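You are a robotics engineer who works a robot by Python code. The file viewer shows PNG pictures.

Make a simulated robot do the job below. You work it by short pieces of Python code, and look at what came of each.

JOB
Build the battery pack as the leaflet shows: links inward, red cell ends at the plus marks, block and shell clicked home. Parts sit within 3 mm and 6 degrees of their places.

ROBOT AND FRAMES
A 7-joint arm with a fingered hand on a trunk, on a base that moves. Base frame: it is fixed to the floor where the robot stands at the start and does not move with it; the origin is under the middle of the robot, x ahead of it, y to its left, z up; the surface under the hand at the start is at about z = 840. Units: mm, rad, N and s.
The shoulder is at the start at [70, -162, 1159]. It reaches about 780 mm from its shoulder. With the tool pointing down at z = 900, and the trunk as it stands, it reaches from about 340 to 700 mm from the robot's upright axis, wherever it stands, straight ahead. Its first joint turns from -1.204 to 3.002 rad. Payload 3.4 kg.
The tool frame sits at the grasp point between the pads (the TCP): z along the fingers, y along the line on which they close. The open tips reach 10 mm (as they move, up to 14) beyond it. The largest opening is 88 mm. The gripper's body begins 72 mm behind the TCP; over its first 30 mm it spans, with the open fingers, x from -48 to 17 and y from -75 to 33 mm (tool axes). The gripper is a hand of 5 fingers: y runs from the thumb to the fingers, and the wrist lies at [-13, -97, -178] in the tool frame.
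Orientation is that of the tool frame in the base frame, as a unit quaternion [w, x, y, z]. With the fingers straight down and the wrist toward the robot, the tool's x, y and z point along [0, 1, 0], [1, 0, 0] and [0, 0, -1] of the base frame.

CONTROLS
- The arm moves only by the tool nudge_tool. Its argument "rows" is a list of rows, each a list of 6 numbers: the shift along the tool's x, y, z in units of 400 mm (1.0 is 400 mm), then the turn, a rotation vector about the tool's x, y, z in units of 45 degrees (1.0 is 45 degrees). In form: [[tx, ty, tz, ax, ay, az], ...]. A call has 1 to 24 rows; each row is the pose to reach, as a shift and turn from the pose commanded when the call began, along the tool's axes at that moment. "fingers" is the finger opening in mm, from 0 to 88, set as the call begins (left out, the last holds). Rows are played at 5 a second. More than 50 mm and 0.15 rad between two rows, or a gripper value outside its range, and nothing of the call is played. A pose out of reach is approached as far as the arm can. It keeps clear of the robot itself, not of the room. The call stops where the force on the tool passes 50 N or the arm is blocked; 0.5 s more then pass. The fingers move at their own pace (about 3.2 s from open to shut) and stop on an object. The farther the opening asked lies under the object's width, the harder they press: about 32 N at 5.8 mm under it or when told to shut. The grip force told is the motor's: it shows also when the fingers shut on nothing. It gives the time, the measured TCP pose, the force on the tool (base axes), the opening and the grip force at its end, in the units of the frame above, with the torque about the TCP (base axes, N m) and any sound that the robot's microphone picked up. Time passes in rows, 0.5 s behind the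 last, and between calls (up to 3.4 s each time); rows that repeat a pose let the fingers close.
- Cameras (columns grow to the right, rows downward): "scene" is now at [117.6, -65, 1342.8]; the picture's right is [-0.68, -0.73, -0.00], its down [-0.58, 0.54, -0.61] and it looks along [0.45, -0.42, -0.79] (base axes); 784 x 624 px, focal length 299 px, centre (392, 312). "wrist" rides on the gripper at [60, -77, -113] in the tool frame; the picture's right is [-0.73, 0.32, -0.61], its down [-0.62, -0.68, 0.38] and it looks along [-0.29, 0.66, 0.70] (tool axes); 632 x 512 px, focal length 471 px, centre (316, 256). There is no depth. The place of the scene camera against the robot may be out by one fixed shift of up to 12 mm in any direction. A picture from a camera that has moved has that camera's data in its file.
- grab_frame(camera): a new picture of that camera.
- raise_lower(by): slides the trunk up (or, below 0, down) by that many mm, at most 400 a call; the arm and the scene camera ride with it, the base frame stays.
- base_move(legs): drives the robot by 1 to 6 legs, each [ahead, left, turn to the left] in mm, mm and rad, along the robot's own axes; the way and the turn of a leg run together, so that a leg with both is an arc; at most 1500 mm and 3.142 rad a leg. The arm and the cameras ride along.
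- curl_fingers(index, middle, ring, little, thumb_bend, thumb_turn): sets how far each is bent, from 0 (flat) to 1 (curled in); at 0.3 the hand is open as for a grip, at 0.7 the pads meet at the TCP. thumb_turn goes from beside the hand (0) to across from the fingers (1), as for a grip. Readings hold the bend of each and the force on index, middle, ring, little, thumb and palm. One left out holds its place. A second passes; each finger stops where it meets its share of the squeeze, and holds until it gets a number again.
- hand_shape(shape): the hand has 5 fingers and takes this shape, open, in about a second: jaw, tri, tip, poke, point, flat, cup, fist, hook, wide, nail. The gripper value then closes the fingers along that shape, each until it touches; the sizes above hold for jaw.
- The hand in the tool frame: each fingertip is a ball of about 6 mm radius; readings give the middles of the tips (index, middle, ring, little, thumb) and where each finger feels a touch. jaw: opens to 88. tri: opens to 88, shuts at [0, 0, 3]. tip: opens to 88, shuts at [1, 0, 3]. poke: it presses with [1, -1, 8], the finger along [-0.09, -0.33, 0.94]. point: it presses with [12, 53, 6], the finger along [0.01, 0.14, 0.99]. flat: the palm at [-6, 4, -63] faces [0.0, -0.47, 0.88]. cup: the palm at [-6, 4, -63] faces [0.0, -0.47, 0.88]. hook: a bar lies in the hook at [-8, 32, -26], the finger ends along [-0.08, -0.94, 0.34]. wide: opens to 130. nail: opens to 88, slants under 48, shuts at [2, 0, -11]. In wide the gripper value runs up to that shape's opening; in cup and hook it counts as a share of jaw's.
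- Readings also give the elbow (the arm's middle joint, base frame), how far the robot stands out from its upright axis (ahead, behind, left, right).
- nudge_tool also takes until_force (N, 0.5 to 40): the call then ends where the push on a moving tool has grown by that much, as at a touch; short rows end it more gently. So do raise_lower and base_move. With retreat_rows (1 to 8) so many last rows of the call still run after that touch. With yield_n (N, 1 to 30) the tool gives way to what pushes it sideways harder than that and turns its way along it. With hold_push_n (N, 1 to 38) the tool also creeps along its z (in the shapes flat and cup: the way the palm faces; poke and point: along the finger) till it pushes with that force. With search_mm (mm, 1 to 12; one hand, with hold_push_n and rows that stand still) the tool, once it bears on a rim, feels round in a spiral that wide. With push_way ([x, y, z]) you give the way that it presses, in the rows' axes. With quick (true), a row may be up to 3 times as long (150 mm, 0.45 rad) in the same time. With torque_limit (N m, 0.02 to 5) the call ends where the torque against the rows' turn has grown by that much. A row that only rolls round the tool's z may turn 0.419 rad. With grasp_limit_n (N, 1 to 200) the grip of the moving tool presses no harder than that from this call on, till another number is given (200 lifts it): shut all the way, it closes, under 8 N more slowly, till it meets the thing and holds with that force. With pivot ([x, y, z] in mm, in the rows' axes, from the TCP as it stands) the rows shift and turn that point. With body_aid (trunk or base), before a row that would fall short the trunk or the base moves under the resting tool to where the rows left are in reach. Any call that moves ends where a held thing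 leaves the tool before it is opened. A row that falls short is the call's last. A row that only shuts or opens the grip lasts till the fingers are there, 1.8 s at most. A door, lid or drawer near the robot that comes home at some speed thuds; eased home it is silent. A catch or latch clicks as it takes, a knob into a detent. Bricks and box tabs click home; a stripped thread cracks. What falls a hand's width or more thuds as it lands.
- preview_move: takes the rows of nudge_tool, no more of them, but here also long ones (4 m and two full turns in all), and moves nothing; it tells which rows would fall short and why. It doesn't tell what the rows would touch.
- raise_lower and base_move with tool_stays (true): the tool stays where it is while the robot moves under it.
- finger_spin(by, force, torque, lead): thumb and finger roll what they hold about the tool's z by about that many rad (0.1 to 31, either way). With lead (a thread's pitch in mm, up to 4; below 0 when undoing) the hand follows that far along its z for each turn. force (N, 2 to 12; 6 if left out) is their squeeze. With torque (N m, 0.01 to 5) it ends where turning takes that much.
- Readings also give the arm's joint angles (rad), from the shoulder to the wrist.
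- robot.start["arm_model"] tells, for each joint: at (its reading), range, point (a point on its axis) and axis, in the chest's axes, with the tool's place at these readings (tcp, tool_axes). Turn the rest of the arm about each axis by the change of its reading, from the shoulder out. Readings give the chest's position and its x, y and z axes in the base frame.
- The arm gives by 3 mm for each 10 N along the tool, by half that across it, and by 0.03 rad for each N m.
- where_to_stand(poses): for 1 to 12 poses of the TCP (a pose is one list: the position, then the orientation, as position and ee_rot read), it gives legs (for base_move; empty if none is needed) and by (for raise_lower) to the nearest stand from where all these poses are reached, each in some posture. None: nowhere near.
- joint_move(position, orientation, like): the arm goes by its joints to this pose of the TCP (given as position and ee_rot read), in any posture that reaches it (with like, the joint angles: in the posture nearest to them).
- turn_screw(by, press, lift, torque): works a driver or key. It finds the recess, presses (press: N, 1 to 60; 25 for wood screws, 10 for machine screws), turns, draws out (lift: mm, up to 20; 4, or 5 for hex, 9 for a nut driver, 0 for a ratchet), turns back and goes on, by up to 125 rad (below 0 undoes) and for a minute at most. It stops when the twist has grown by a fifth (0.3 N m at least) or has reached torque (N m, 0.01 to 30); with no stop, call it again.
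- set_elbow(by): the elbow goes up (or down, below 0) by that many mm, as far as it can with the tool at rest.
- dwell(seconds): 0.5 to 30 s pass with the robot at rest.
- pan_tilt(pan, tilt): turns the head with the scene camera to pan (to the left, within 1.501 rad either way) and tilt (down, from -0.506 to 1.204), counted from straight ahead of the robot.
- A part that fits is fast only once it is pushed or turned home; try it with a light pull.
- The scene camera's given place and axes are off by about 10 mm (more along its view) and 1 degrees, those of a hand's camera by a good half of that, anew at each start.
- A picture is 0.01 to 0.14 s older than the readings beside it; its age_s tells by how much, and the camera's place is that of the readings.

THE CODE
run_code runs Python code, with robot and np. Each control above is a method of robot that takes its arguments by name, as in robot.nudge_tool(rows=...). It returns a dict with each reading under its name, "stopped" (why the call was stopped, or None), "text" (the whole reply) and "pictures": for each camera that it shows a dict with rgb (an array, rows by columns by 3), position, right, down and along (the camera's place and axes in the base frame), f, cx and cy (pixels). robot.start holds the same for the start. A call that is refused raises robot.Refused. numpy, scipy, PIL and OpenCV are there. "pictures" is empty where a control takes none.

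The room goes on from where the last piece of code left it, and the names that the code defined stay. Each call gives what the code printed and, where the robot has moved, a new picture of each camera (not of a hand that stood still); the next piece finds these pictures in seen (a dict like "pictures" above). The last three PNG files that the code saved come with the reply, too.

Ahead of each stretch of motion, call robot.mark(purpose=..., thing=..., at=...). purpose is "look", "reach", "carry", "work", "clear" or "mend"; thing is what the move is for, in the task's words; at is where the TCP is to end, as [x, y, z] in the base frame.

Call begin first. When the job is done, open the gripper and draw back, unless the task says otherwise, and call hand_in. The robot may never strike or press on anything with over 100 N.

Request:
begin()

```text
The code runs in /workdir/runs/start0.
clock: 0.0
position: [515.1, -193.1, 1173.9]
ee_rot: [-0.001, 0.708, 0.707, 0.0]
ft_force: [-0.3, 0.1, 0.6]
moment: [0.02, 0.0, 0.01]
grip_width: 87.8
finger_force: 0.0
shape: jaw
bend: [0.3, 0.3, 0.3, 0.3, 0.3, 0.97]
finger forces: [0.0, 0.0, 0.0, 0.0, 0.1, 0.0]
fingertips: [[4.5, 49.0, 2.2], [-8.6, 50.3, 2.3], [-23.4, 49.7, 0.2], [-36.0, 47.7, -17.0], [0.2, -49.6, 1.1]]
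joint angles: [2.187, 0.911, -1.717, 1.813, 1.511, -1.41, 0.908]
elbow: [243.8, -391.0, 1280.1]
trunk travel left (down, up): [-646.0, 294.0]
robot x, y, heading: [-2.1, 0.2, 0.0]
stands out: [577.0, 261.0, 261.0, 459.0]
chest position: [0.8, -2.2, 1160.3]
chest axes: [[1.0, 0.0, -0.0007], [0.0, 1.0, 0.0019], [0.0007, -0.0019, 1.0]]
head pan, tilt: [-0.752, 0.913]
at 0 s; pictures: scene, wrist
```

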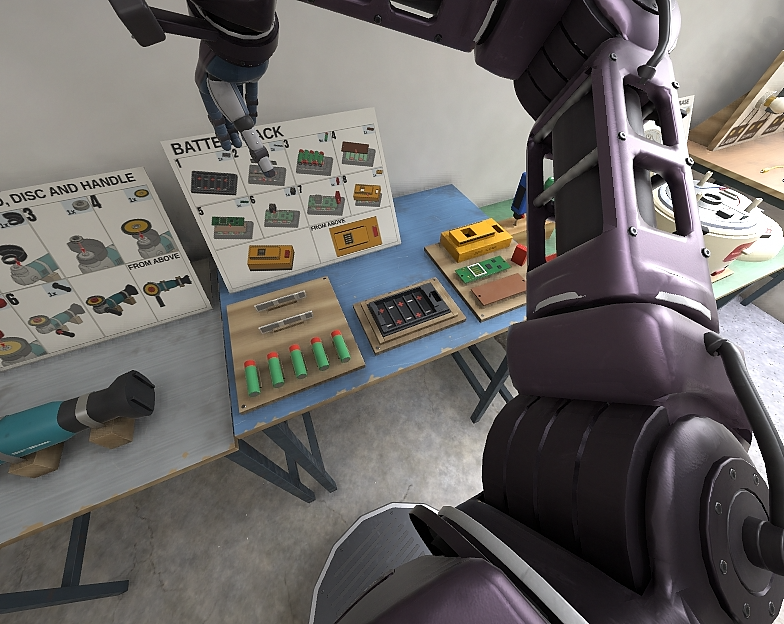

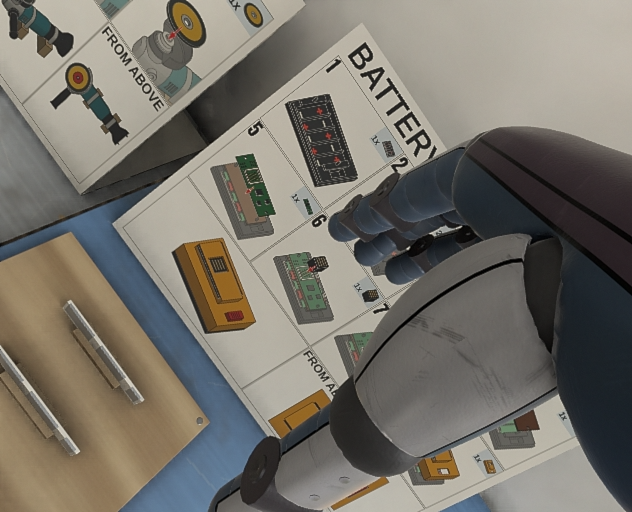

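```python
from PIL import Image
import cv2, os
print(robot.start.keys())
for k,v in robot.start.items():
    if k not in('pictures','text'): print(k,v)
P=robot.start['pictures']
for k,v in P.items():
    print(k,{a:(b if a!='rgb' else b.shape) for a,b in v.items()})
def crop(p,box,s,name):
    im=Image.fromarray(p['rgb'] if isinstance(p,dict) else p).crop(box)
    im=im.resize((int(im.width*s),int(im.height*s)),Image.BICUBIC); im.save(name)
crop(P['scene'],(150,90,420,300),4.5,'a.png')
crop(P['scene'],(210,190,560,430),4,'b.png')
crop(P['wrist'],(100,20,500,420),3,'c.png')
```

```text
dict_keys(['stopped', 'text', 'clock', 'position', 'ee_rot', 'ft_force', 'moment', 'grip_width', 'finger_force', 'shape', 'bend', 'finger forces', 'fingertips', 'joint angles', 'elbow', 'trunk travel left (down, up)', 'robot x, y, heading', 'stands out', 'chest position', 'chest axes', 'head pan, tilt', 'pictures', 'arm_model'])
stopped None
clock 0.0
position [515.1, -193.1, 1173.9]
ee_rot [-0.001, 0.708, 0.707, 0.0]
ft_force [-0.3, 0.1, 0.6]
moment [0.02, 0.0, 0.01]
grip_width 87.8
finger_force 0.0
shape jaw
bend [0.3, 0.3, 0.3, 0.3, 0.3, 0.97]
finger forces [0.0, 0.0, 0.0, 0.0, 0.1, 0.0]
fingertips [[4.5, 49.0, 2.2], [-8.6, 50.3, 2.3], [-23.4, 49.7, 0.2], [-36.0, 47.7, -17.0], [0.2, -49.6, 1.1]]
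joint angles [2.187, 0.911, -1.717, 1.813, 1.511, -1.41, 0.908]
elbow [243.8, -391.0, 1280.1]
trunk travel left (down, up) [-646.0, 294.0]
robot x, y, heading [-2.1, 0.2, 0.0]
stands out [577.0, 261.0, 261.0, 459.0]
chest position [0.8, -2.2, 1160.3]
chest axes [[1.0, 0.0, -0.0007], [0.0, 1.0, 0.0019], [0.0007, -0.0019, 1.0]]
head pan, tilt [-0.752, 0.913]
arm_model {'at': [2.18707, 0.91124, -1.7174, 1.81305, 1.51146, -1.41092, 0.90757], 'range': [[-1.15192, 2.96706], [-0.40143, 2.56563], [-2.56563, 2.56563], [0.03491, 2.51327], [-2.86234, 2.86234], [-1.41372, 1.41372], [-3.00197, 3.00197]], 'point': [[69.2, -92.9, 0.2], [69.2, -159.5, 0.3], [115.6, -232.7, 33.3], [244.2, -386.1, 119.8], [311.6, -338.8, 151.7], [414.8, -200.6, 193.7], [447.9, -200.7, 149.8]], 'axis': [[0.0, -1.0, 0.0019], [0.5785, -0.0015, -0.8157], [0.4998, -0.7896, 0.3559], [-0.4781, 0.0912, 0.8736], [0.5813, 0.7785, 0.2369], [0.6289, -0.6145, 0.4763], [0.6023, -0.0023, -0.7983]], 'slides': [False, False, False, False, False, False, False], 'tcp': [511.8, -188.5, 15.9], 'tool_axes': [[0.0001, 1.0, -0.0027], [1.0, -0.0001, 0.0006], [0.0006, -0.0027, -1.0]]}
scene {'position': array([ 117.6,  -65. , 1342.8]), 'right': array([-0.6831, -0.7303, -0.0009]), 'down': array([-0.5784,  0.5418, -0.6099]), 'along': array([ 0.4459, -0.4161, -0.7925]), 'f': 299.4, 'cx': 392.0, 'cy': 312.0, 'age_s': 0.082, 'rgb': (624, 784, 3)}
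wrist {'position': array([ 435.8, -132.6, 1287.1]), 'right': array([ 0.3225, -0.7254,  0.6081]), 'down': array([-0.681 , -0.6239, -0.3833]), 'along': array([ 0.6575, -0.2905, -0.6953]), 'f': 470.7, 'cx': 316.0, 'cy': 256.0, 'age_s': 0.077, 'rgb': (512, 632, 3)}
at 0 s; pictures: a.png, b.png, c.png
```

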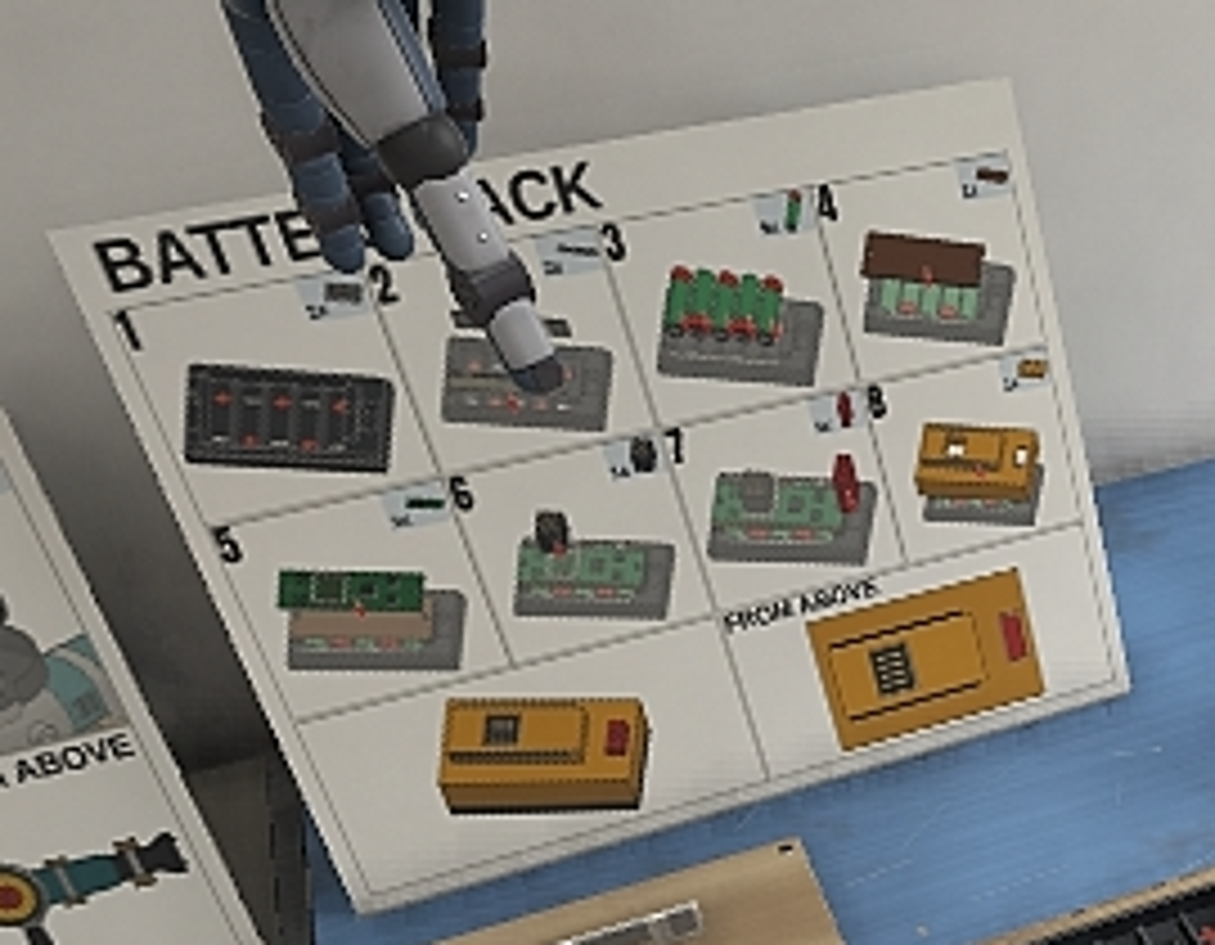

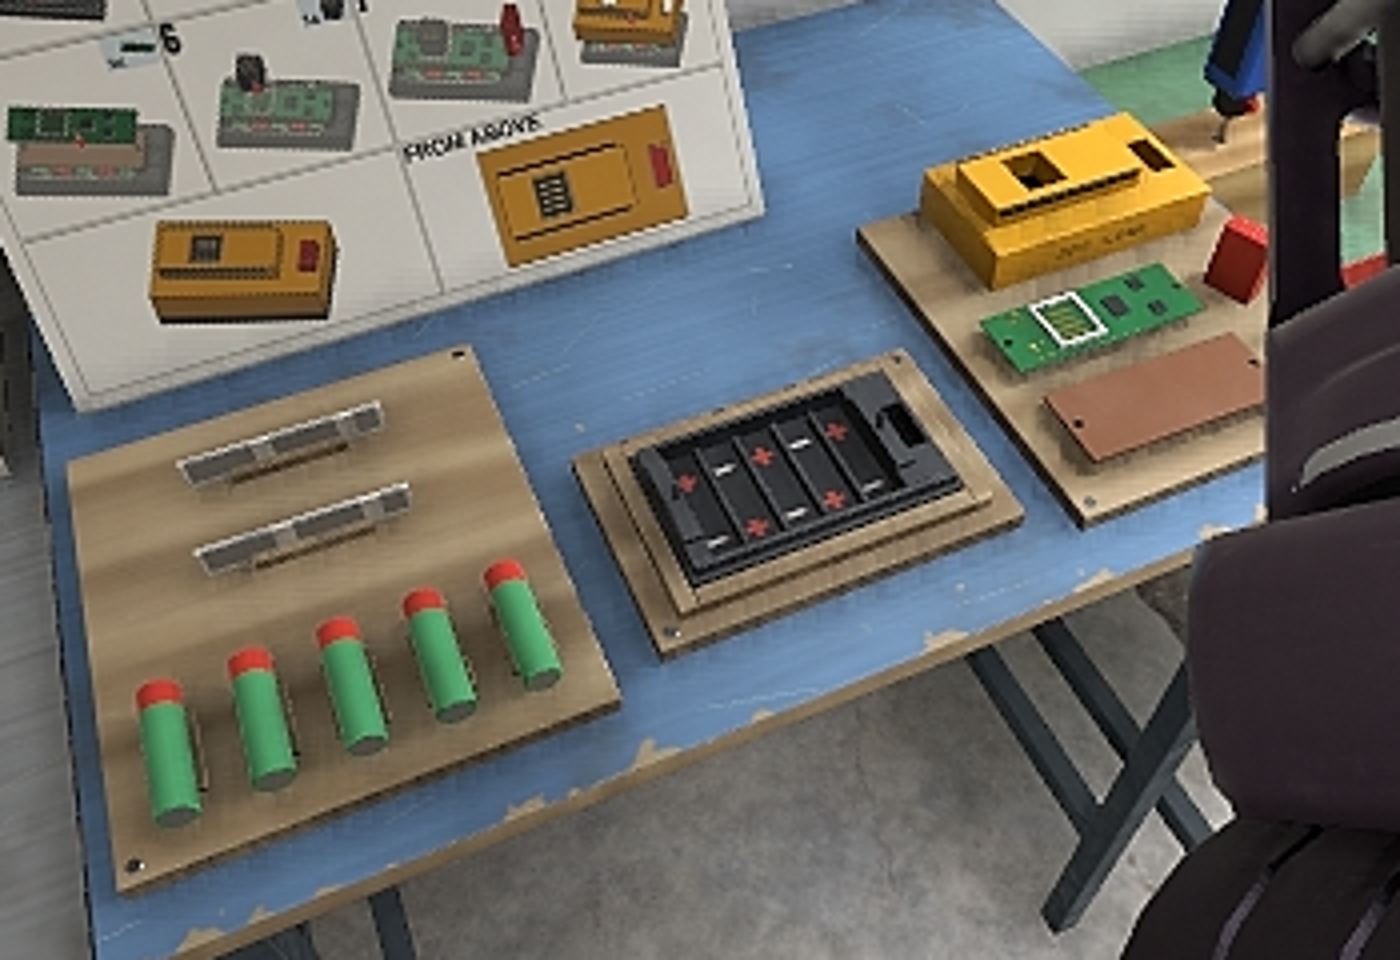

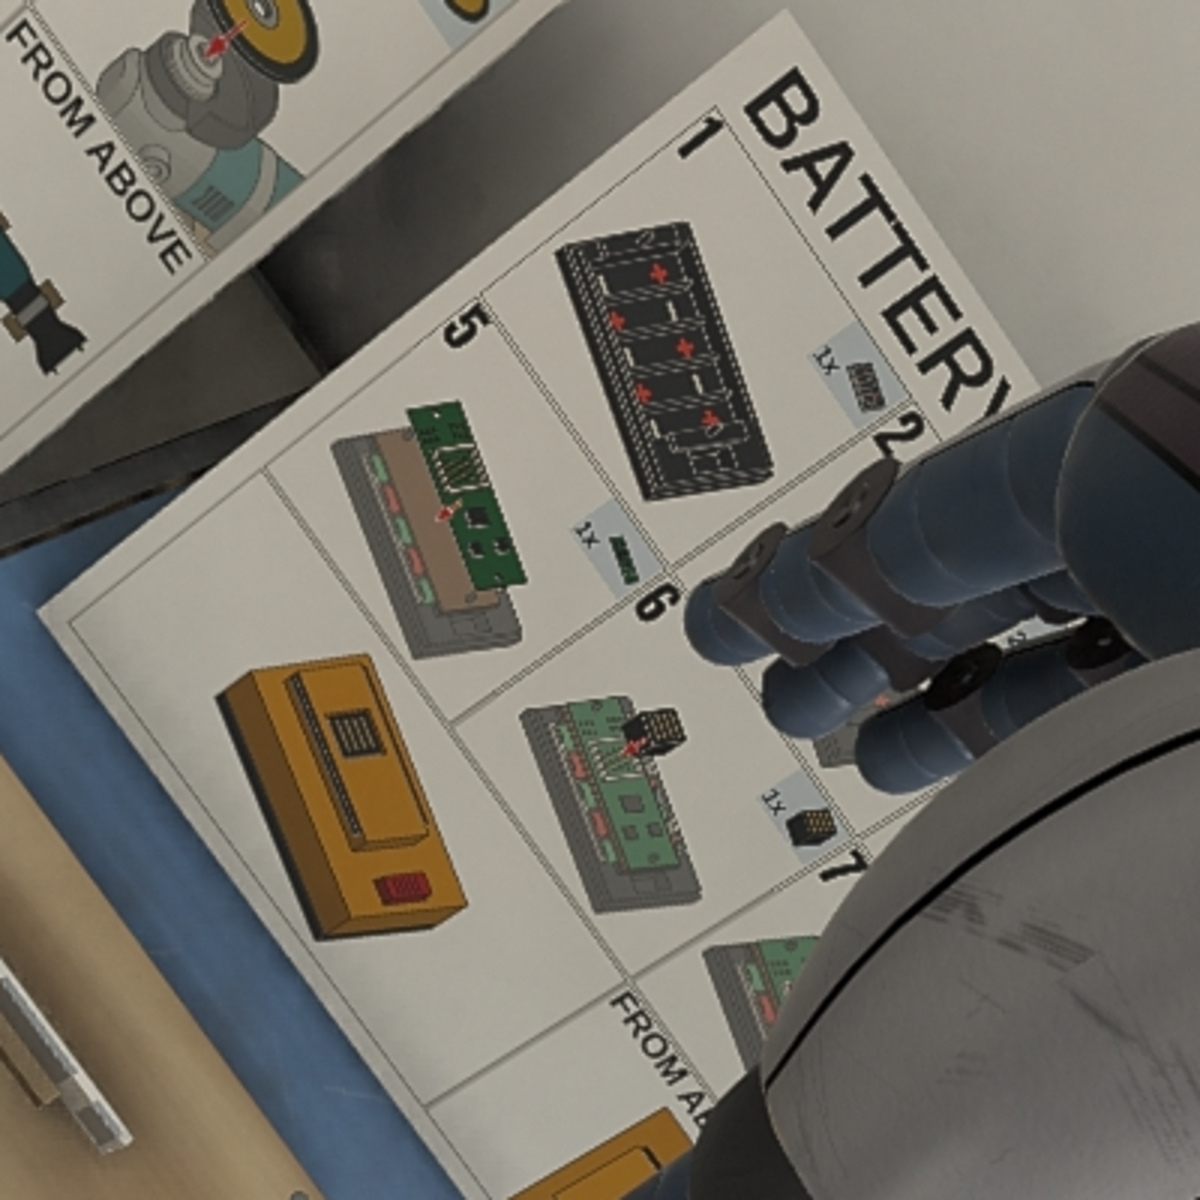

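```python
from scipy.spatial.transform import Rotation as Rot
from PIL import ImageDraw
def ray(p,u,v):
    d=p['along']+p['right']*(u-p['cx'])/p['f']+p['down']*(v-p['cy'])/p['f']
    return d/np.linalg.norm(d)
def hit(p,u,v,z):
    d=ray(p,u,v); return p['position']+d*(z-p['position'][2])/d[2]
def proj(p,X):
    X=np.asarray(X,float)-p['position']
    w=X@p['along']
    return np.stack([p['cx']+p['f']*(X@p['right'])/w,p['cy']+p['f']*(X@p['down'])/w],-1)
def ortho(p,z,x0,x1,y0,y1,s,name,grid=50):
    # up = +x, left = +y
    W=int((y1-y0)*s);H=int((x1-x0)*s)
    yy=y1-(np.arange(W)+.5)/s; xx=x1-(np.arange(H)+.5)/s
    Y,X=np.meshgrid(yy,xx)
    uv=proj(p,np.stack([X,Y,np.full_like(X,z)],-1)).astype(np.float32)
    im=cv2.remap(p['rgb'],uv[...,0]-.5,uv[...,1]-.5,cv2.INTER_CUBIC)
    im=Image.fromarray(im);d=ImageDraw.Draw(im,'RGBA')
    if grid:
        for x in range(int(np.ceil(x0/grid))*grid,int(x1),grid):
            d.line([(0,(x1-x)*s),(W,(x1-x)*s)],fill=(255,255,0,90)); d.text((2,(x1-x)*s),str(x),fill=(255,255,0))
        for y in range(int(np.ceil(y0/grid))*grid,int(y1),grid):
            d.line([((y1-y)*s,0),((y1-y)*s,H)],fill=(255,255,0,90)); d.text(((y1-y)*s+2,2),str(y),fill=(255,255,0))
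    im.save(name)
S0=P['scene'];W0=P['wrist']
ortho(S0,850,150,800,-850,50,1.6,'a.png')
ortho(W0,850,350,800,-400,50,2,'b.png')
r=robot.grab_frame(camera='scene'); print(r.keys(), r['text'])
```

```text
dict_keys(['stopped', 'text', 'taken', 'pictures']) taken
at 0 s; pictures: a.png, b.png
```

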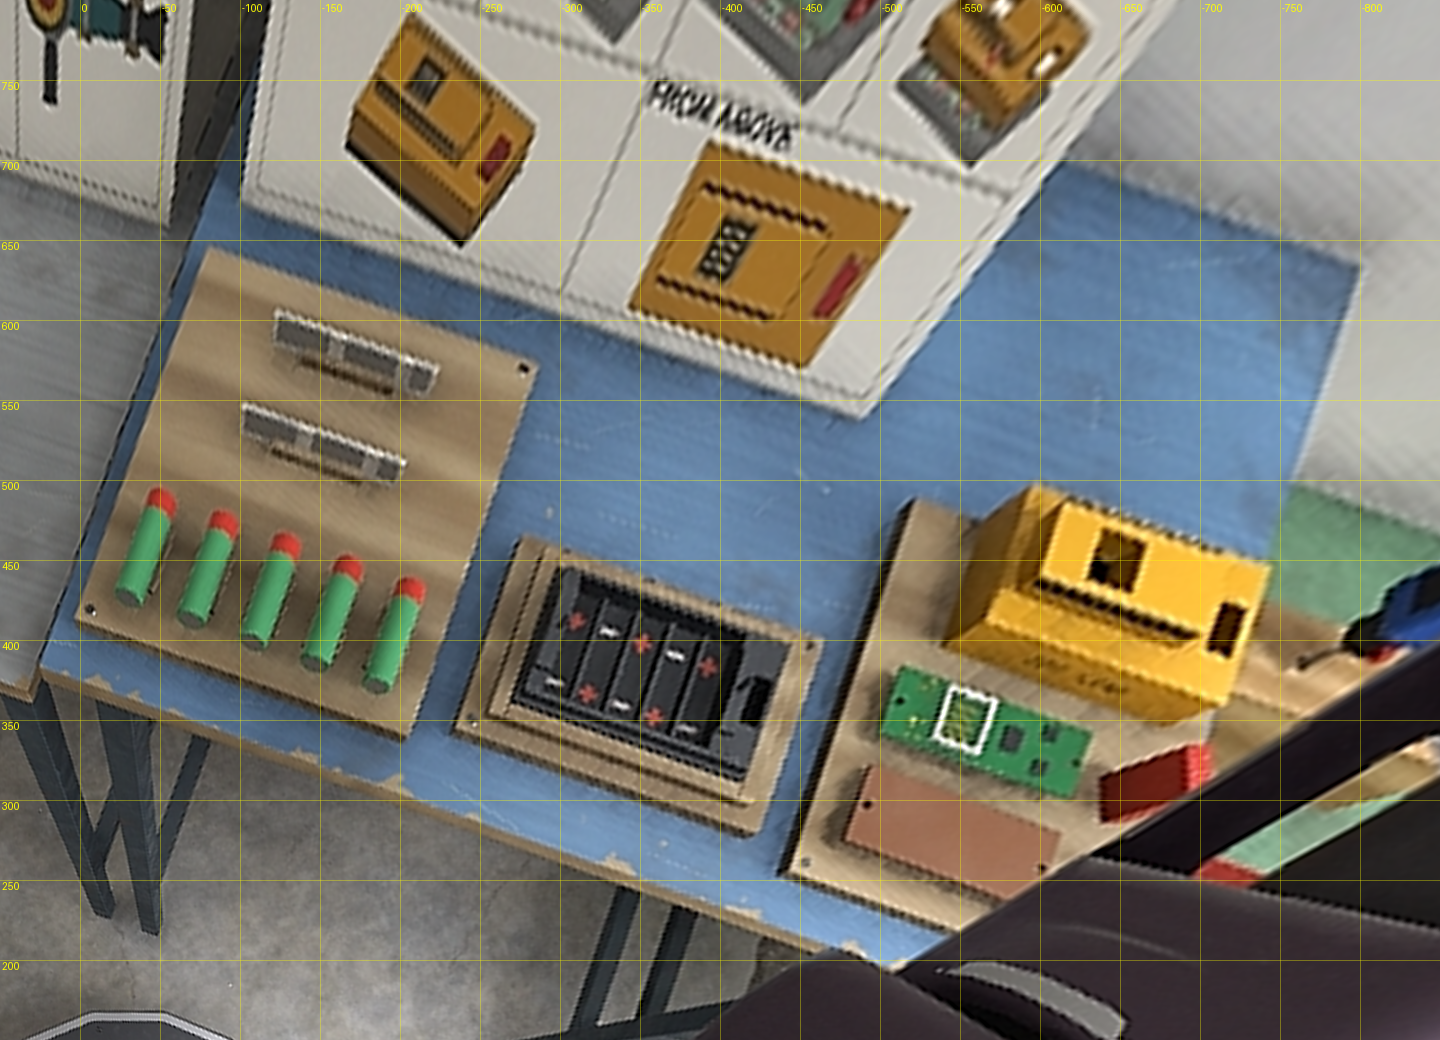

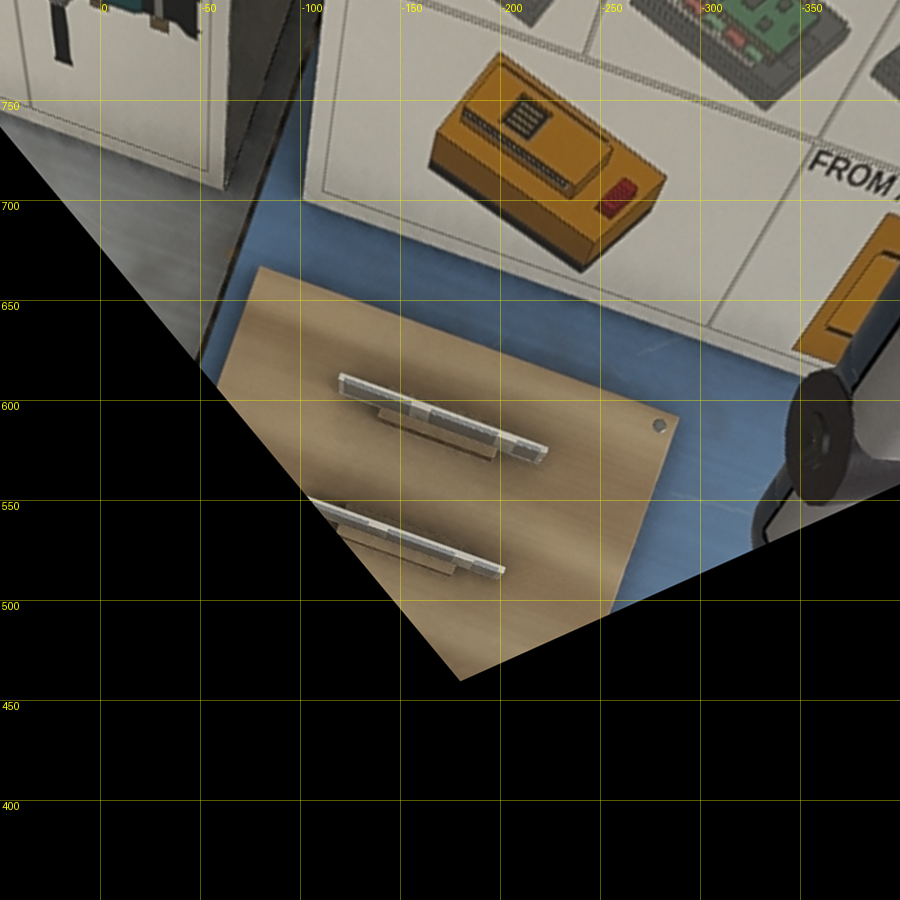

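```python
from scipy.optimize import least_squares
AM=robot.start['arm_model']
Q0=np.array(AM['at']);PT=np.array(AM['point']);AX=np.array(AM['axis']);AX/=np.linalg.norm(AX,axis=1)[:,None]
RG=np.array(AM['range']);T0=np.array(AM['tcp']);RT0=np.array(AM['tool_axes']).T
def rodr(a,t):
    K=np.array([[0,-a[2],a[1]],[a[2],0,-a[0]],[-a[1],a[0],0]]);return np.eye(3)+np.sin(t)*K+(1-np.cos(t))*K@K
def fk(q,full=False):
    R=np.eye(3);t=np.zeros(3);pts=[]
    for i in range(7):
        pts.append(R@PT[i]+t)
        Ri=rodr(AX[i],q[i]-Q0[i]);t=t+R@(PT[i]-Ri@PT[i]);R=R@Ri
    if full: return R@T0+t,R@RT0,np.array(pts)
    return R@T0+t,R@RT0
def Rdown(yaw_deg):
    a=np.radians(yaw_deg);y=np.array([np.cos(a),np.sin(a),0]);z=np.array([0,0,-1.]);return np.stack([np.cross(y,z),y,z],1)
def ik(p,R,chest,q0,m=0.05,w=0.02):
    def f(q):
        t,Rr=fk(q);return np.r_[(t+chest-p)/100,Rot.from_matrix(Rr@R.T).as_rotvec(),w*0.1*(q-q0)]
    s=least_squares(f,np.clip(q0,RG[:,0]+m+1e-3,RG[:,1]-m-1e-3),bounds=(RG[:,0]+m,RG[:,1]-m),max_nfev=60)
    return s.x,np.linalg.norm(s.fun[:6])
import time;t0=time.time()
TH=-19.5
rng=np.random.default_rng(0)
for name,p in dict(link=[590,-170,870],cells=[435,-125,865],tray=[380,-345,870],pcb=[340,-560,870],shell=[415,-630,890]).items():
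  for dz in (0,100,200):
    s=''
    q=Q0
    for yaw in range(-180,181,30):
        best=9
        for q0 in [q,Q0]+[rng.uniform(RG[:,0],RG[:,1]) for _ in range(2)]:
            qq,e=ik(np.array(p),Rdown(TH+yaw),np.array([0.8,-2.2,1160+dz]),q0)
            if e<best:best=e;q=qq
            if e<0.005:break
        s+=(' %4d'%yaw if best<0.005 else '    .')
    print('%6s %3d'%(name,dz),s)
print(time.time()-t0)
```

```text
link   0     .    .    .  -90  -60  -30    0   30   60   90    .    .    .
  link 100     .    .    .    .  -60  -30    0   30   60   90    .    .    .
  link 200     .    .    .    .    .  -30    0   30   60    .    .    .    .
 cells   0  -180    .    .  -90  -60  -30    0   30   60   90  120  150  180
 cells 100  -180 -150 -120  -90  -60  -30    0   30   60   90  120  150  180
 cells 200  -180 -150 -120  -90  -60  -30    0   30   60   90  120  150  180
  tray   0  -180 -150 -120  -90  -60  -30    0   30   60   90  120  150    .
  tray 100  -180 -150 -120  -90  -60  -30    0   30   60   90  120  150  180
  tray 200  -180    .    .  -90  -60  -30    0   30   60   90  120  150  180
   pcb   0     .    . -120  -90  -60  -30    0   30   60    .    .    .    .
   pcb 100     . -150 -120  -90  -60  -30    0   30   60    .    .    .    .
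   pcb 200     .    . -120  -90  -60  -30    0   30    .    .    .    .    .
 shell   0     .    .    .  -90  -60  -30    0   30    .    .    .    .    .
 shell 100     .    .    .  -90  -60  -30    0    .    .    .    .    .    .
 shell 200     .    .    .    .  -60  -30    .    .    .    .    .    .    .
13.701544046401978
at 0 s; pictures: none, as the robot has not moved
```

```python
import pickle
from scipy.spatial.transform import Slerp
LOG=[];ST={}
def q2R(q): return Rot.from_quat([q[1],q[2],q[3],q[0]]).as_matrix()
def R2q(R):
    q=Rot.from_matrix(R).as_quat();return [q[3],q[0],q[1],q[2]]
def yawof(R): return np.degrees(np.arctan2(R[1,1],R[0,1]))
def upd(r,tag='',quiet=False):
    ST['r']=r;ST['p']=np.array(r['position'],float);ST['R']=q2R(r['ee_rot'])
    LOG.append(dict(tag=tag,r=r))
    if not quiet:
        print('#%d %s t=%.1f'%(len(LOG)-1,tag,r['clock']),'p',r['position'],'yaw %.1f'%(yawof(ST['R'])-TH),'zax',np.round(ST['R'][:,2],3),'F',r['ft_force'],'M',r['moment'],'w',r['grip_width'],'gf',r['finger_force'],'ff',r['finger forces'],'q',r['joint angles'],'chest',r['chest position'][2],'STOP:',r['stopped'])
        ex={k:v for k,v in r.items() if k not in robot.start}
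        if ex: print('   ',ex)
    return r
upd(robot.start,'start')
def rows_for(poses,p0=None,R0=None):
    p0=ST['p'] if p0 is None else p0;R0=ST['R'] if R0 is None else R0
    rows=[];prev=np.zeros(3)
    for p,R in poses:
        rv=Rot.from_matrix(R0.T@R).as_rotvec()
        n=np.linalg.norm(rv)
        if n>1e-6:
            alt=rv*(1-2*np.pi/n)
            if np.linalg.norm(alt-prev)<np.linalg.norm(rv-prev): rv=alt
        prev=rv
        rows.append([float(x) for x in np.r_[R0.T@(np.array(p)-p0)/400,rv/(np.pi/4)]])
    return rows
def path(wps,vmax=38,wmax=0.12,blend=25,p0=None,R0=None,nmin=2):
    # smooth path through waypoints [(p,R)], corners rounded, eased
    p0=ST['p'] if p0 is None else p0;R0=ST['R'] if R0 is None else R0
    ps=[p0]+[np.array(w[0],float) for w in wps];Rs=[R0]+[w[1] for w in wps]
    cost=[max(np.linalg.norm(ps[i+1]-ps[i])/vmax,np.linalg.norm(Rot.from_matrix(Rs[i].T@Rs[i+1]).as_rotvec())/wmax,1e-3) for i in range(len(wps))]
    s=np.r_[0,np.cumsum(cost)];L=s[-1]
    sl=Slerp(s,Rot.from_matrix(np.array(Rs)));ps=np.array(ps)
    def lin(x): return np.array([np.interp(x,s,ps[:,k]) for k in range(3)])
    def pos(x):
        for i in range(1,len(s)-1):
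            la=np.linalg.norm(ps[i]-ps[i-1]);lb=np.linalg.norm(ps[i+1]-ps[i])
            da=cost[i-1]*min(.5,blend/max(la,1e-6));db=cost[i]*min(.5,blend/max(lb,1e-6))
            if blend>0 and s[i]-da<x<s[i]+db:
                t=(x-s[i]+da)/(da+db);return (1-t)**2*lin(s[i]-da)+2*t*(1-t)*ps[i]+t*t*lin(s[i]+db)
        return lin(x)
    n=max(nmin,int(np.ceil(L+1.4)))
    w=np.ones(n)
    if n>=4: w[0]=w[-1]=.45;w[1]=w[-2]=.85
    elif n==3: w[0]=w[-1]=.6
    xs=np.minimum(np.cumsum(w)/w.sum()*L,L)
    return [(pos(x),sl(x).as_matrix()) for x in xs]
def go(wps,tag='',vmax=38,wmax=0.12,blend=25,hold=0,nmin=2,**kw):
    poses=path(wps,vmax,wmax,blend,nmin=nmin);poses+= [poses[-1]]*hold
    p0,R0=ST['p'],ST['R']
    while poses:
        ch,poses=poses[:24],poses[24:]
        r=upd(robot.nudge_tool(rows=rows_for(ch,p0,R0),**kw),tag)
        p0,R0=ch[-1]
        if r['stopped']: break
    return r
def preview(wps,**k):
    poses=path(wps,**k)
    if len(poses)>24: poses=[poses[int(i)] for i in np.linspace(0,len(poses)-1,24)]
    print(robot.preview_move(rows=rows_for(poses))['text'])
a=np.radians(TH);EV=np.array([np.cos(a),np.sin(a),0]);EU=np.array([np.sin(a),-np.cos(a),0]);EZ=np.array([0,0,1.])
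O=np.array([378,-347,0.])
def TB(u,v,z): return O+u*EU+v*EV+z*EZ
def BT(p): p=np.asarray(p)-O;return np.stack([p@EU,p@EV,p@EZ],-1)
def RY(y): return Rdown(TH+y)
print(BT(ST['p']))
tgt=TB(-60,70,1110)
robot.mark(purpose='look',thing='leaflet and pack base',at=list(TB(35,-50,950)))
r=go([(tgt,RY(5))],'look1')
print(r['text'])
crop(r['pictures']['wrist'],(0,0,632,512),2.2,'a.png')
crop(r['pictures']['scene'],(150,90,420,300),4.5,'b.png')
```

```text
#0 start t=0.0 p [515.1, -193.1, 1173.9] yaw 19.4 zax [-0.001  0.001 -1.   ] F [-0.3, 0.1, 0.6] M [0.02, 0.0, 0.01] w 87.8 gf 0.0 ff [0.0, 0.0, 0.0, 0.0, 0.1, 0.0] q [2.187, 0.911, -1.717, 1.813, 1.511, -1.41, 0.908] chest 1160.3 STOP: None
[-190.83744588   77.86327279 1173.9       ]
#1 look1 t=2.3 p [460.7, -312.6, 1108.7] yaw 5.4 zax [-0.004 -0.001 -1.   ] F [0.0, -0.3, 0.8] M [0.0, 0.01, -0.01] w 87.8 gf 0.0 ff [0.0, 0.0, 0.0, 0.0, 0.0, 0.1] q [2.433, 1.274, -2.103, 2.044, 1.381, -1.368, 0.988] chest 1160.2 STOP: None
    {"joints allow a turn about the tool's z of": [0.524, -1.571]}
clock: 2.3
position: [460.7, -312.6, 1108.7]
ee_rot: [-0.001, 0.789, 0.615, -0.002]
ft_force: [0.0, -0.3, 0.8]
moment: [0.0, 0.01, -0.01]
grip_width: 87.8
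finger_force: 0.0
shape: jaw
bend: [0.3, 0.3, 0.3, 0.3, 0.3, 0.97]
finger forces: [0.0, 0.0, 0.0, 0.0, 0.0, 0.1]
fingertips: [[4.5, 49.0, 2.2], [-8.6, 50.3, 2.3], [-23.4, 49.7, 0.2], [-36.0, 47.7, -17.0], [0.2, -49.6, 1.1]]
joint angles: [2.433, 1.274, -2.103, 2.044, 1.381, -1.368, 0.988]
elbow: [155.4, -449.9, 1236.7]
joints allow a turn about the tool's z of: [0.524, -1.571]
trunk travel left (down, up): [-646.0, 294.0]
robot x, y, heading: [-2.1, 0.2, 0.0]
stands out: [522.0, 261.0, 261.0, 523.0]
chest position: [0.3, -2.6, 1160.2]
chest axes: [[1.0, 0.0, -0.0003], [0.0, 1.0, 0.0022], [0.0003, -0.0022, 1.0]]
head pan, tilt: [-0.752, 0.913]
Traceback (most recent call last):
  File "code4", line 74, in <module>
    crop(r['pictures']['wrist'],(0,0,632,512),2.2,'a.png')
         ~~~~~~~~~~~~~^^^^^^^^^
KeyError: 'wrist'
at 2 s; pictures: scene, wrist
```

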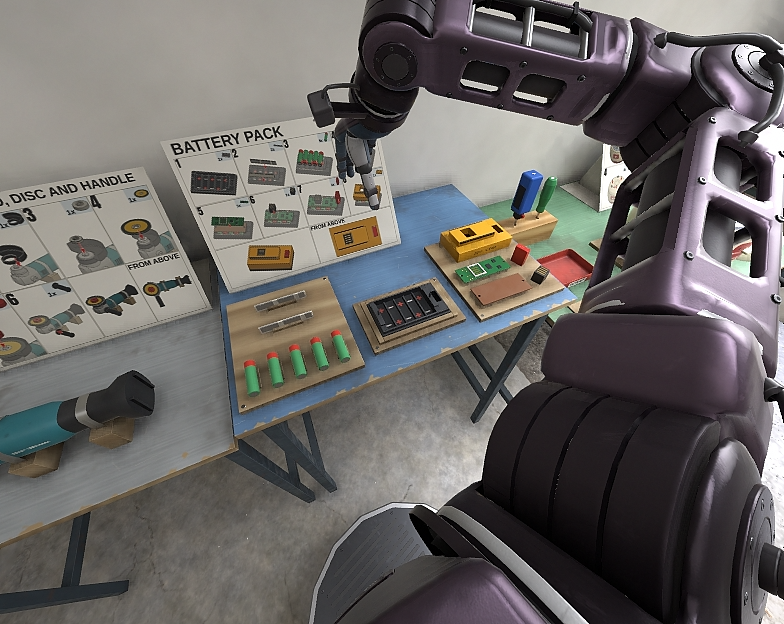

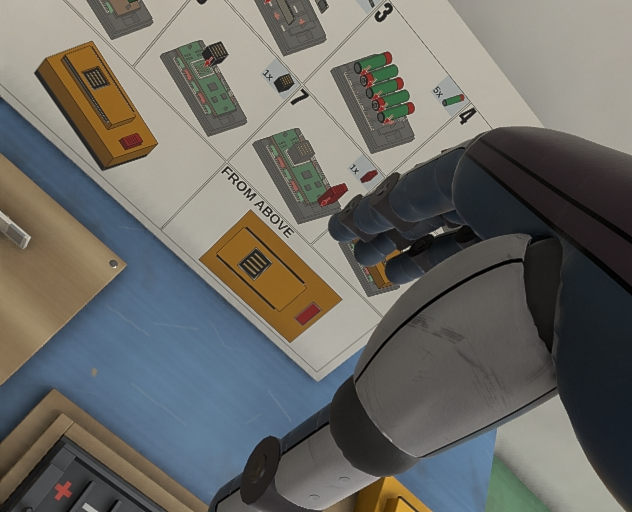

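```python
VIEWS={}
def snap(name,cam='wrist',n=4):
    ps=[robot.grab_frame(camera=cam)['pictures'][cam] for _ in range(n)]
    p=dict(ps[-1]);p['rgb']=np.mean([x['rgb'].astype(np.float32) for x in ps],0).round().astype(np.uint8)
    for k in('position','right','down','along'): p[k]=np.array(p[k],float)
    p['tp']=ST['p'].copy();p['tR']=ST['R'].copy();p['tips']=np.array(ST['r']['fingertips']);p['cam']=cam
    VIEWS[name]=p
    pickle.dump(VIEWS,open('views.pkl','wb'))
    return p
W0.update(tp=np.array(robot.start['position']),tR=q2R(robot.start['ee_rot']),tips=np.array(robot.start['fingertips']),cam='wrist');VIEWS['w0']=W0;VIEWS['s0']=S0
w1=snap('w1');s1=snap('s1','scene',8)
print({k:v for k,v in w1.items() if k!='rgb'})
print({k:v for k,v in seen['wrist'].items() if k!='rgb'})
crop(s1,(170,120,400,260),6,'a.png')
crop(w1,(140,0,480,240),4,'b.png')
crop(s1,(410,200,580,330),8,'c.png')
```

```text
{'position': array([ 399.1, -236.3, 1222.7]), 'right': array([ 0.1368, -0.785 ,  0.6041]), 'down': array([-0.8139, -0.4367, -0.3832]), 'along': array([ 0.5647, -0.4393, -0.6987]), 'f': 470.7, 'cx': 316.0, 'cy': 256.0, 'age_s': 0.085, 'tp': array([ 460.7, -312.6, 1108.7]), 'tR': array([[ 2.44109674e-01,  9.69737727e-01, -4.38270859e-03],
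       [ 9.69745721e-01, -2.44115669e-01, -8.81338115e-04],
       [-1.92455466e-03, -4.03496974e-03, -9.99990008e-01]]), 'tips': array([[  4.5,  49. ,   2.2],
       [ -8.6,  50.3,   2.3],
       [-23.4,  49.7,   0.2],
       [-36. ,  47.7, -17. ],
       [  0.2, -49.6,   1.1]]), 'cam': 'wrist'}
{'position': array([ 399.1, -236.3, 1222.7]), 'right': array([ 0.1368, -0.785 ,  0.6041]), 'down': array([-0.8139, -0.4367, -0.3832]), 'along': array([ 0.5647, -0.4393, -0.6987]), 'f': 470.7, 'cx': 316.0, 'cy': 256.0, 'age_s': 0.085}
at 2 s; pictures: a.png, b.png, c.png
```

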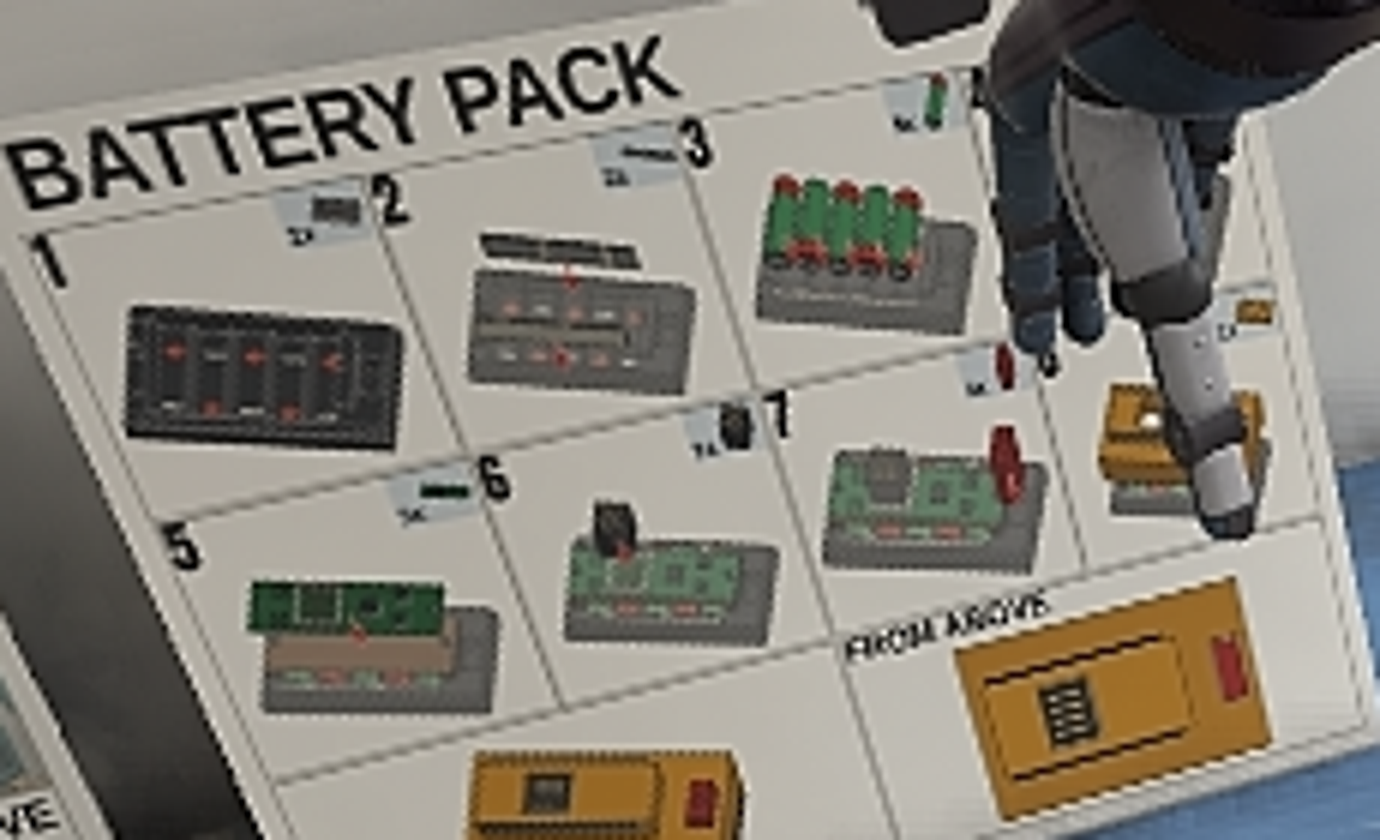

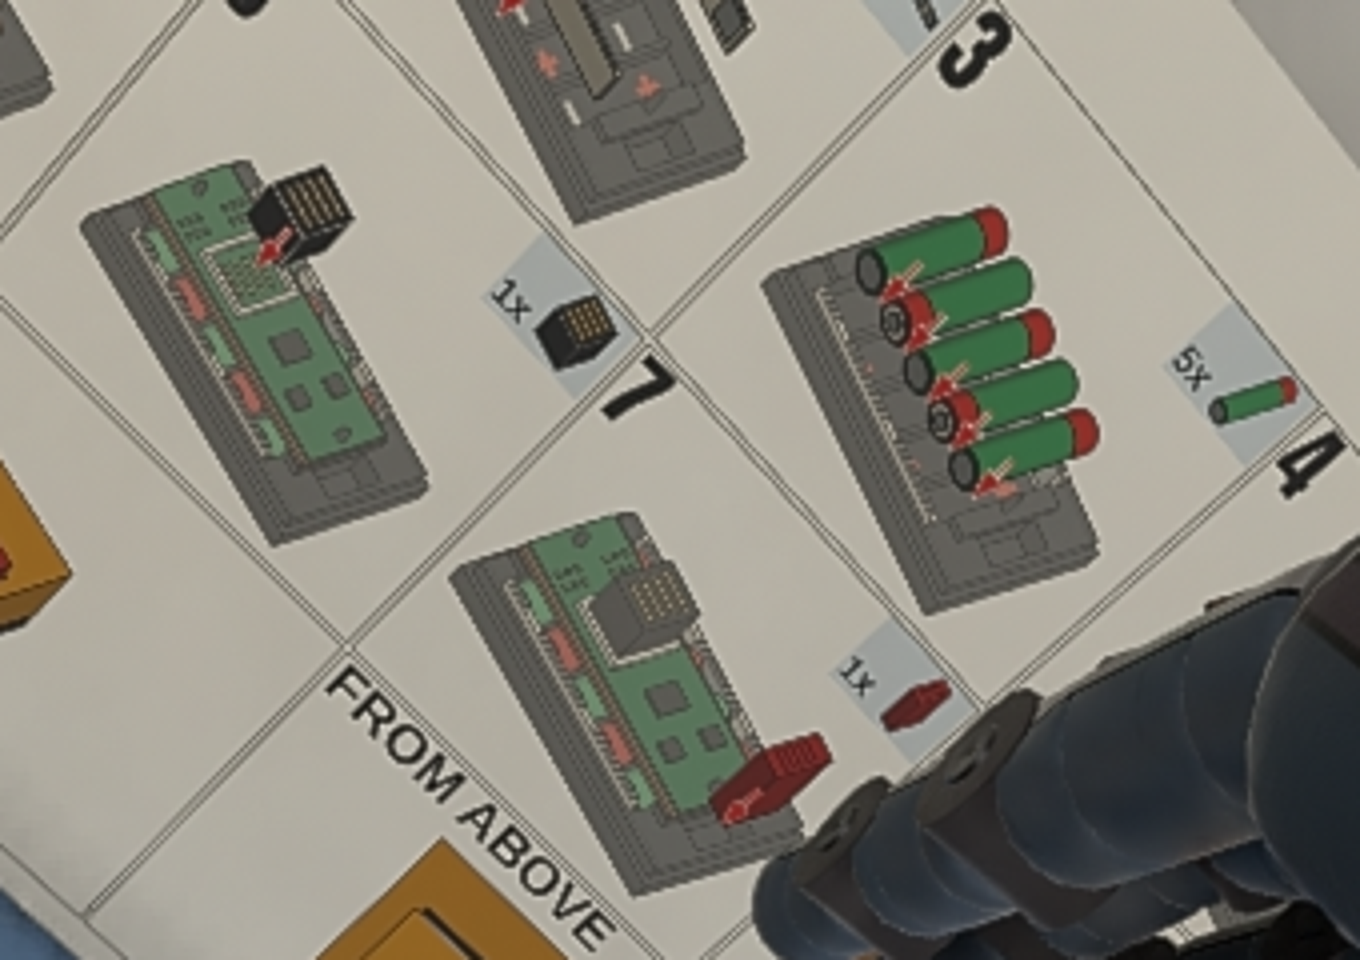

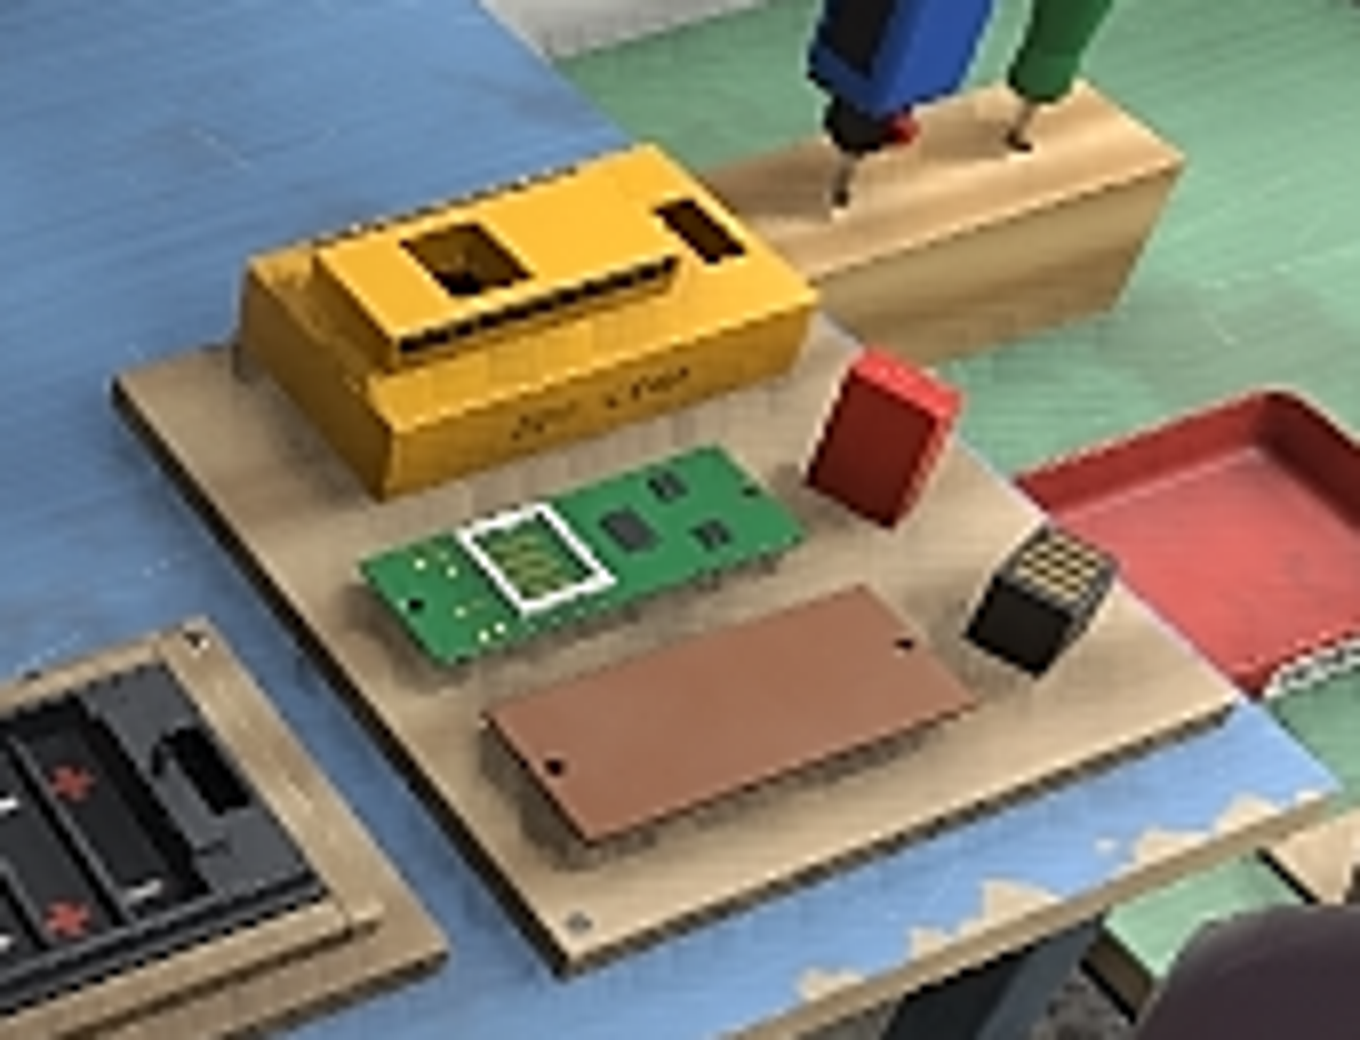

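```python
def camR(p): return np.stack([p['right'],p['down'],p['along']],1)
for w in (W0,w1):
    print(w['tR'].T@(w['position']-w['tp']));print(np.round(w['tR'].T@camR(w),4))
CP=np.mean([w['tR'].T@(w['position']-w['tp']) for w in (W0,w1)],0)
CR=Rot.from_matrix(np.mean([w['tR'].T@camR(w) for w in (W0,w1)],0)).as_matrix()
def vcam(p,R):
    M=R@CR;return dict(position=p+R@CP,right=M[:,0],down=M[:,1],along=M[:,2],f=470.7,cx=316,cy=256)
def tri(obs):
    A=np.zeros((3,3));b=np.zeros(3)
    for p,u,v in obs:
        d=ray(p,u,v);M=np.eye(3)-np.outer(d,d);A+=M;b+=M@p['position']
    X=np.linalg.solve(A,b);return X,[np.round(proj(p,X)-[u,v],1) for p,u,v in obs]
X,e=tri([(W0,199.5,421.5),(w1,113.5,264.5)]);print(X,BT(X),e)
X,e=tri([(W0,199.5,421.5),(w1,113.5,264.5),(S0,324.7,278.5)]);print(X,BT(X),e)
print(BT(hit(w1,64,491,845)),BT(hit(S0,381.5,311,845)))
cs=[TB(u,v,855) for u,v in[(-75,55),(85,55),(85,-30),(-75,-30)]]
for pose in [(35,-50,950),(50,-50,950),(60,-50,940),(60,-60,950),(70,-50,950),(50,-70,960)]:
    print(pose,np.round(proj(vcam(TB(*pose),RY(0)),cs)).tolist())
```

```text
[  60.54760197  -79.54540622 -113.00219575]
[[-0.7241 -0.6254 -0.2906]
 [ 0.3227 -0.6796  0.6589]
 [-0.6096  0.3834  0.694 ]]
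[  58.73504338  -78.82185609 -113.7961321 ]
[[-0.729  -0.6214 -0.2868]
 [ 0.3219 -0.6811  0.6577]
 [-0.604   0.3871  0.6966]]
[ 584.126565   -277.38141472  858.17608079] [-134.43182831  171.06429129  858.17608079] [array([ 0.4, -0.2]), array([-0.5,  0.3])]
[ 594.76914336 -285.29525429  828.22621198] [-130.52448042  183.73812116  828.22621198] [array([-1.2, -1.6]), array([2.7, 6.9]), array([-1.9, -0.8])]
[-50.68205049  32.54228855 845.        ] [-45.19235904  22.95525577 845.        ]
(35, -50, 950) [[122.0, 113.0], [336.0, 293.0], [287.0, 414.0], [1.0, 211.0]]
(50, -50, 950) [[98.0, 93.0], [319.0, 278.0], [265.0, 398.0], [-33.0, 187.0]]
(60, -50, 940) [[86.0, 66.0], [317.0, 262.0], [260.0, 384.0], [-55.0, 157.0]]
(60, -60, 950) [[93.0, 71.0], [312.0, 257.0], [258.0, 371.0], [-36.0, 157.0]]
(70, -50, 950) [[64.0, 65.0], [295.0, 258.0], [234.0, 377.0], [-81.0, 153.0]]
(50, -70, 960) [[115.0, 88.0], [319.0, 262.0], [270.0, 369.0], [1.0, 172.0]]
at 2 s; pictures: none, as the robot has not moved
```

```python
tgt=TB(35,-50,960)
robot.mark(purpose='look',thing='pack base and its slots',at=list(tgt))
r=go([(tgt,RY(0))],'look2')
w2=snap('w2');s2=snap('s2','scene')
w=w2;print(w['tR'].T@(w['position']-w['tp']));print(np.round(w['tR'].T@camR(w),4))
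crop(w2,(0,60,380,460),3.5,'a.png')
```

```text
#2 look2 t=3.7 p [401.2, -331.2, 1047.3] yaw 2.8 zax [ 0.008 -0.001 -1.   ] F [0.2, 0.2, 0.6] M [0.01, -0.01, -0.04] w 87.8 gf 0.1 ff [0.0, 0.1, 0.0, 0.0, 0.0, 0.0] q [2.449, 1.552, -2.19, 2.309, 1.192, -1.421, 1.051] chest 1161.4 STOP: None
    {'out of reach, approached as far as the arm can': 'row 4 (row 4: joint 3, 6 at its end (1 is at the shoulder); short by 37.0 mm and 0.017 rad)', "joints allow a turn about the tool's z of": [0.0, -1.745]}
[  60.71944658  -75.96045971 -113.86723571]
[[-0.7249 -0.625  -0.2895]
 [ 0.3253 -0.6811  0.6559]
 [-0.6072  0.3813  0.6971]]
at 4 s; pictures: scene, wrist, a.png
```

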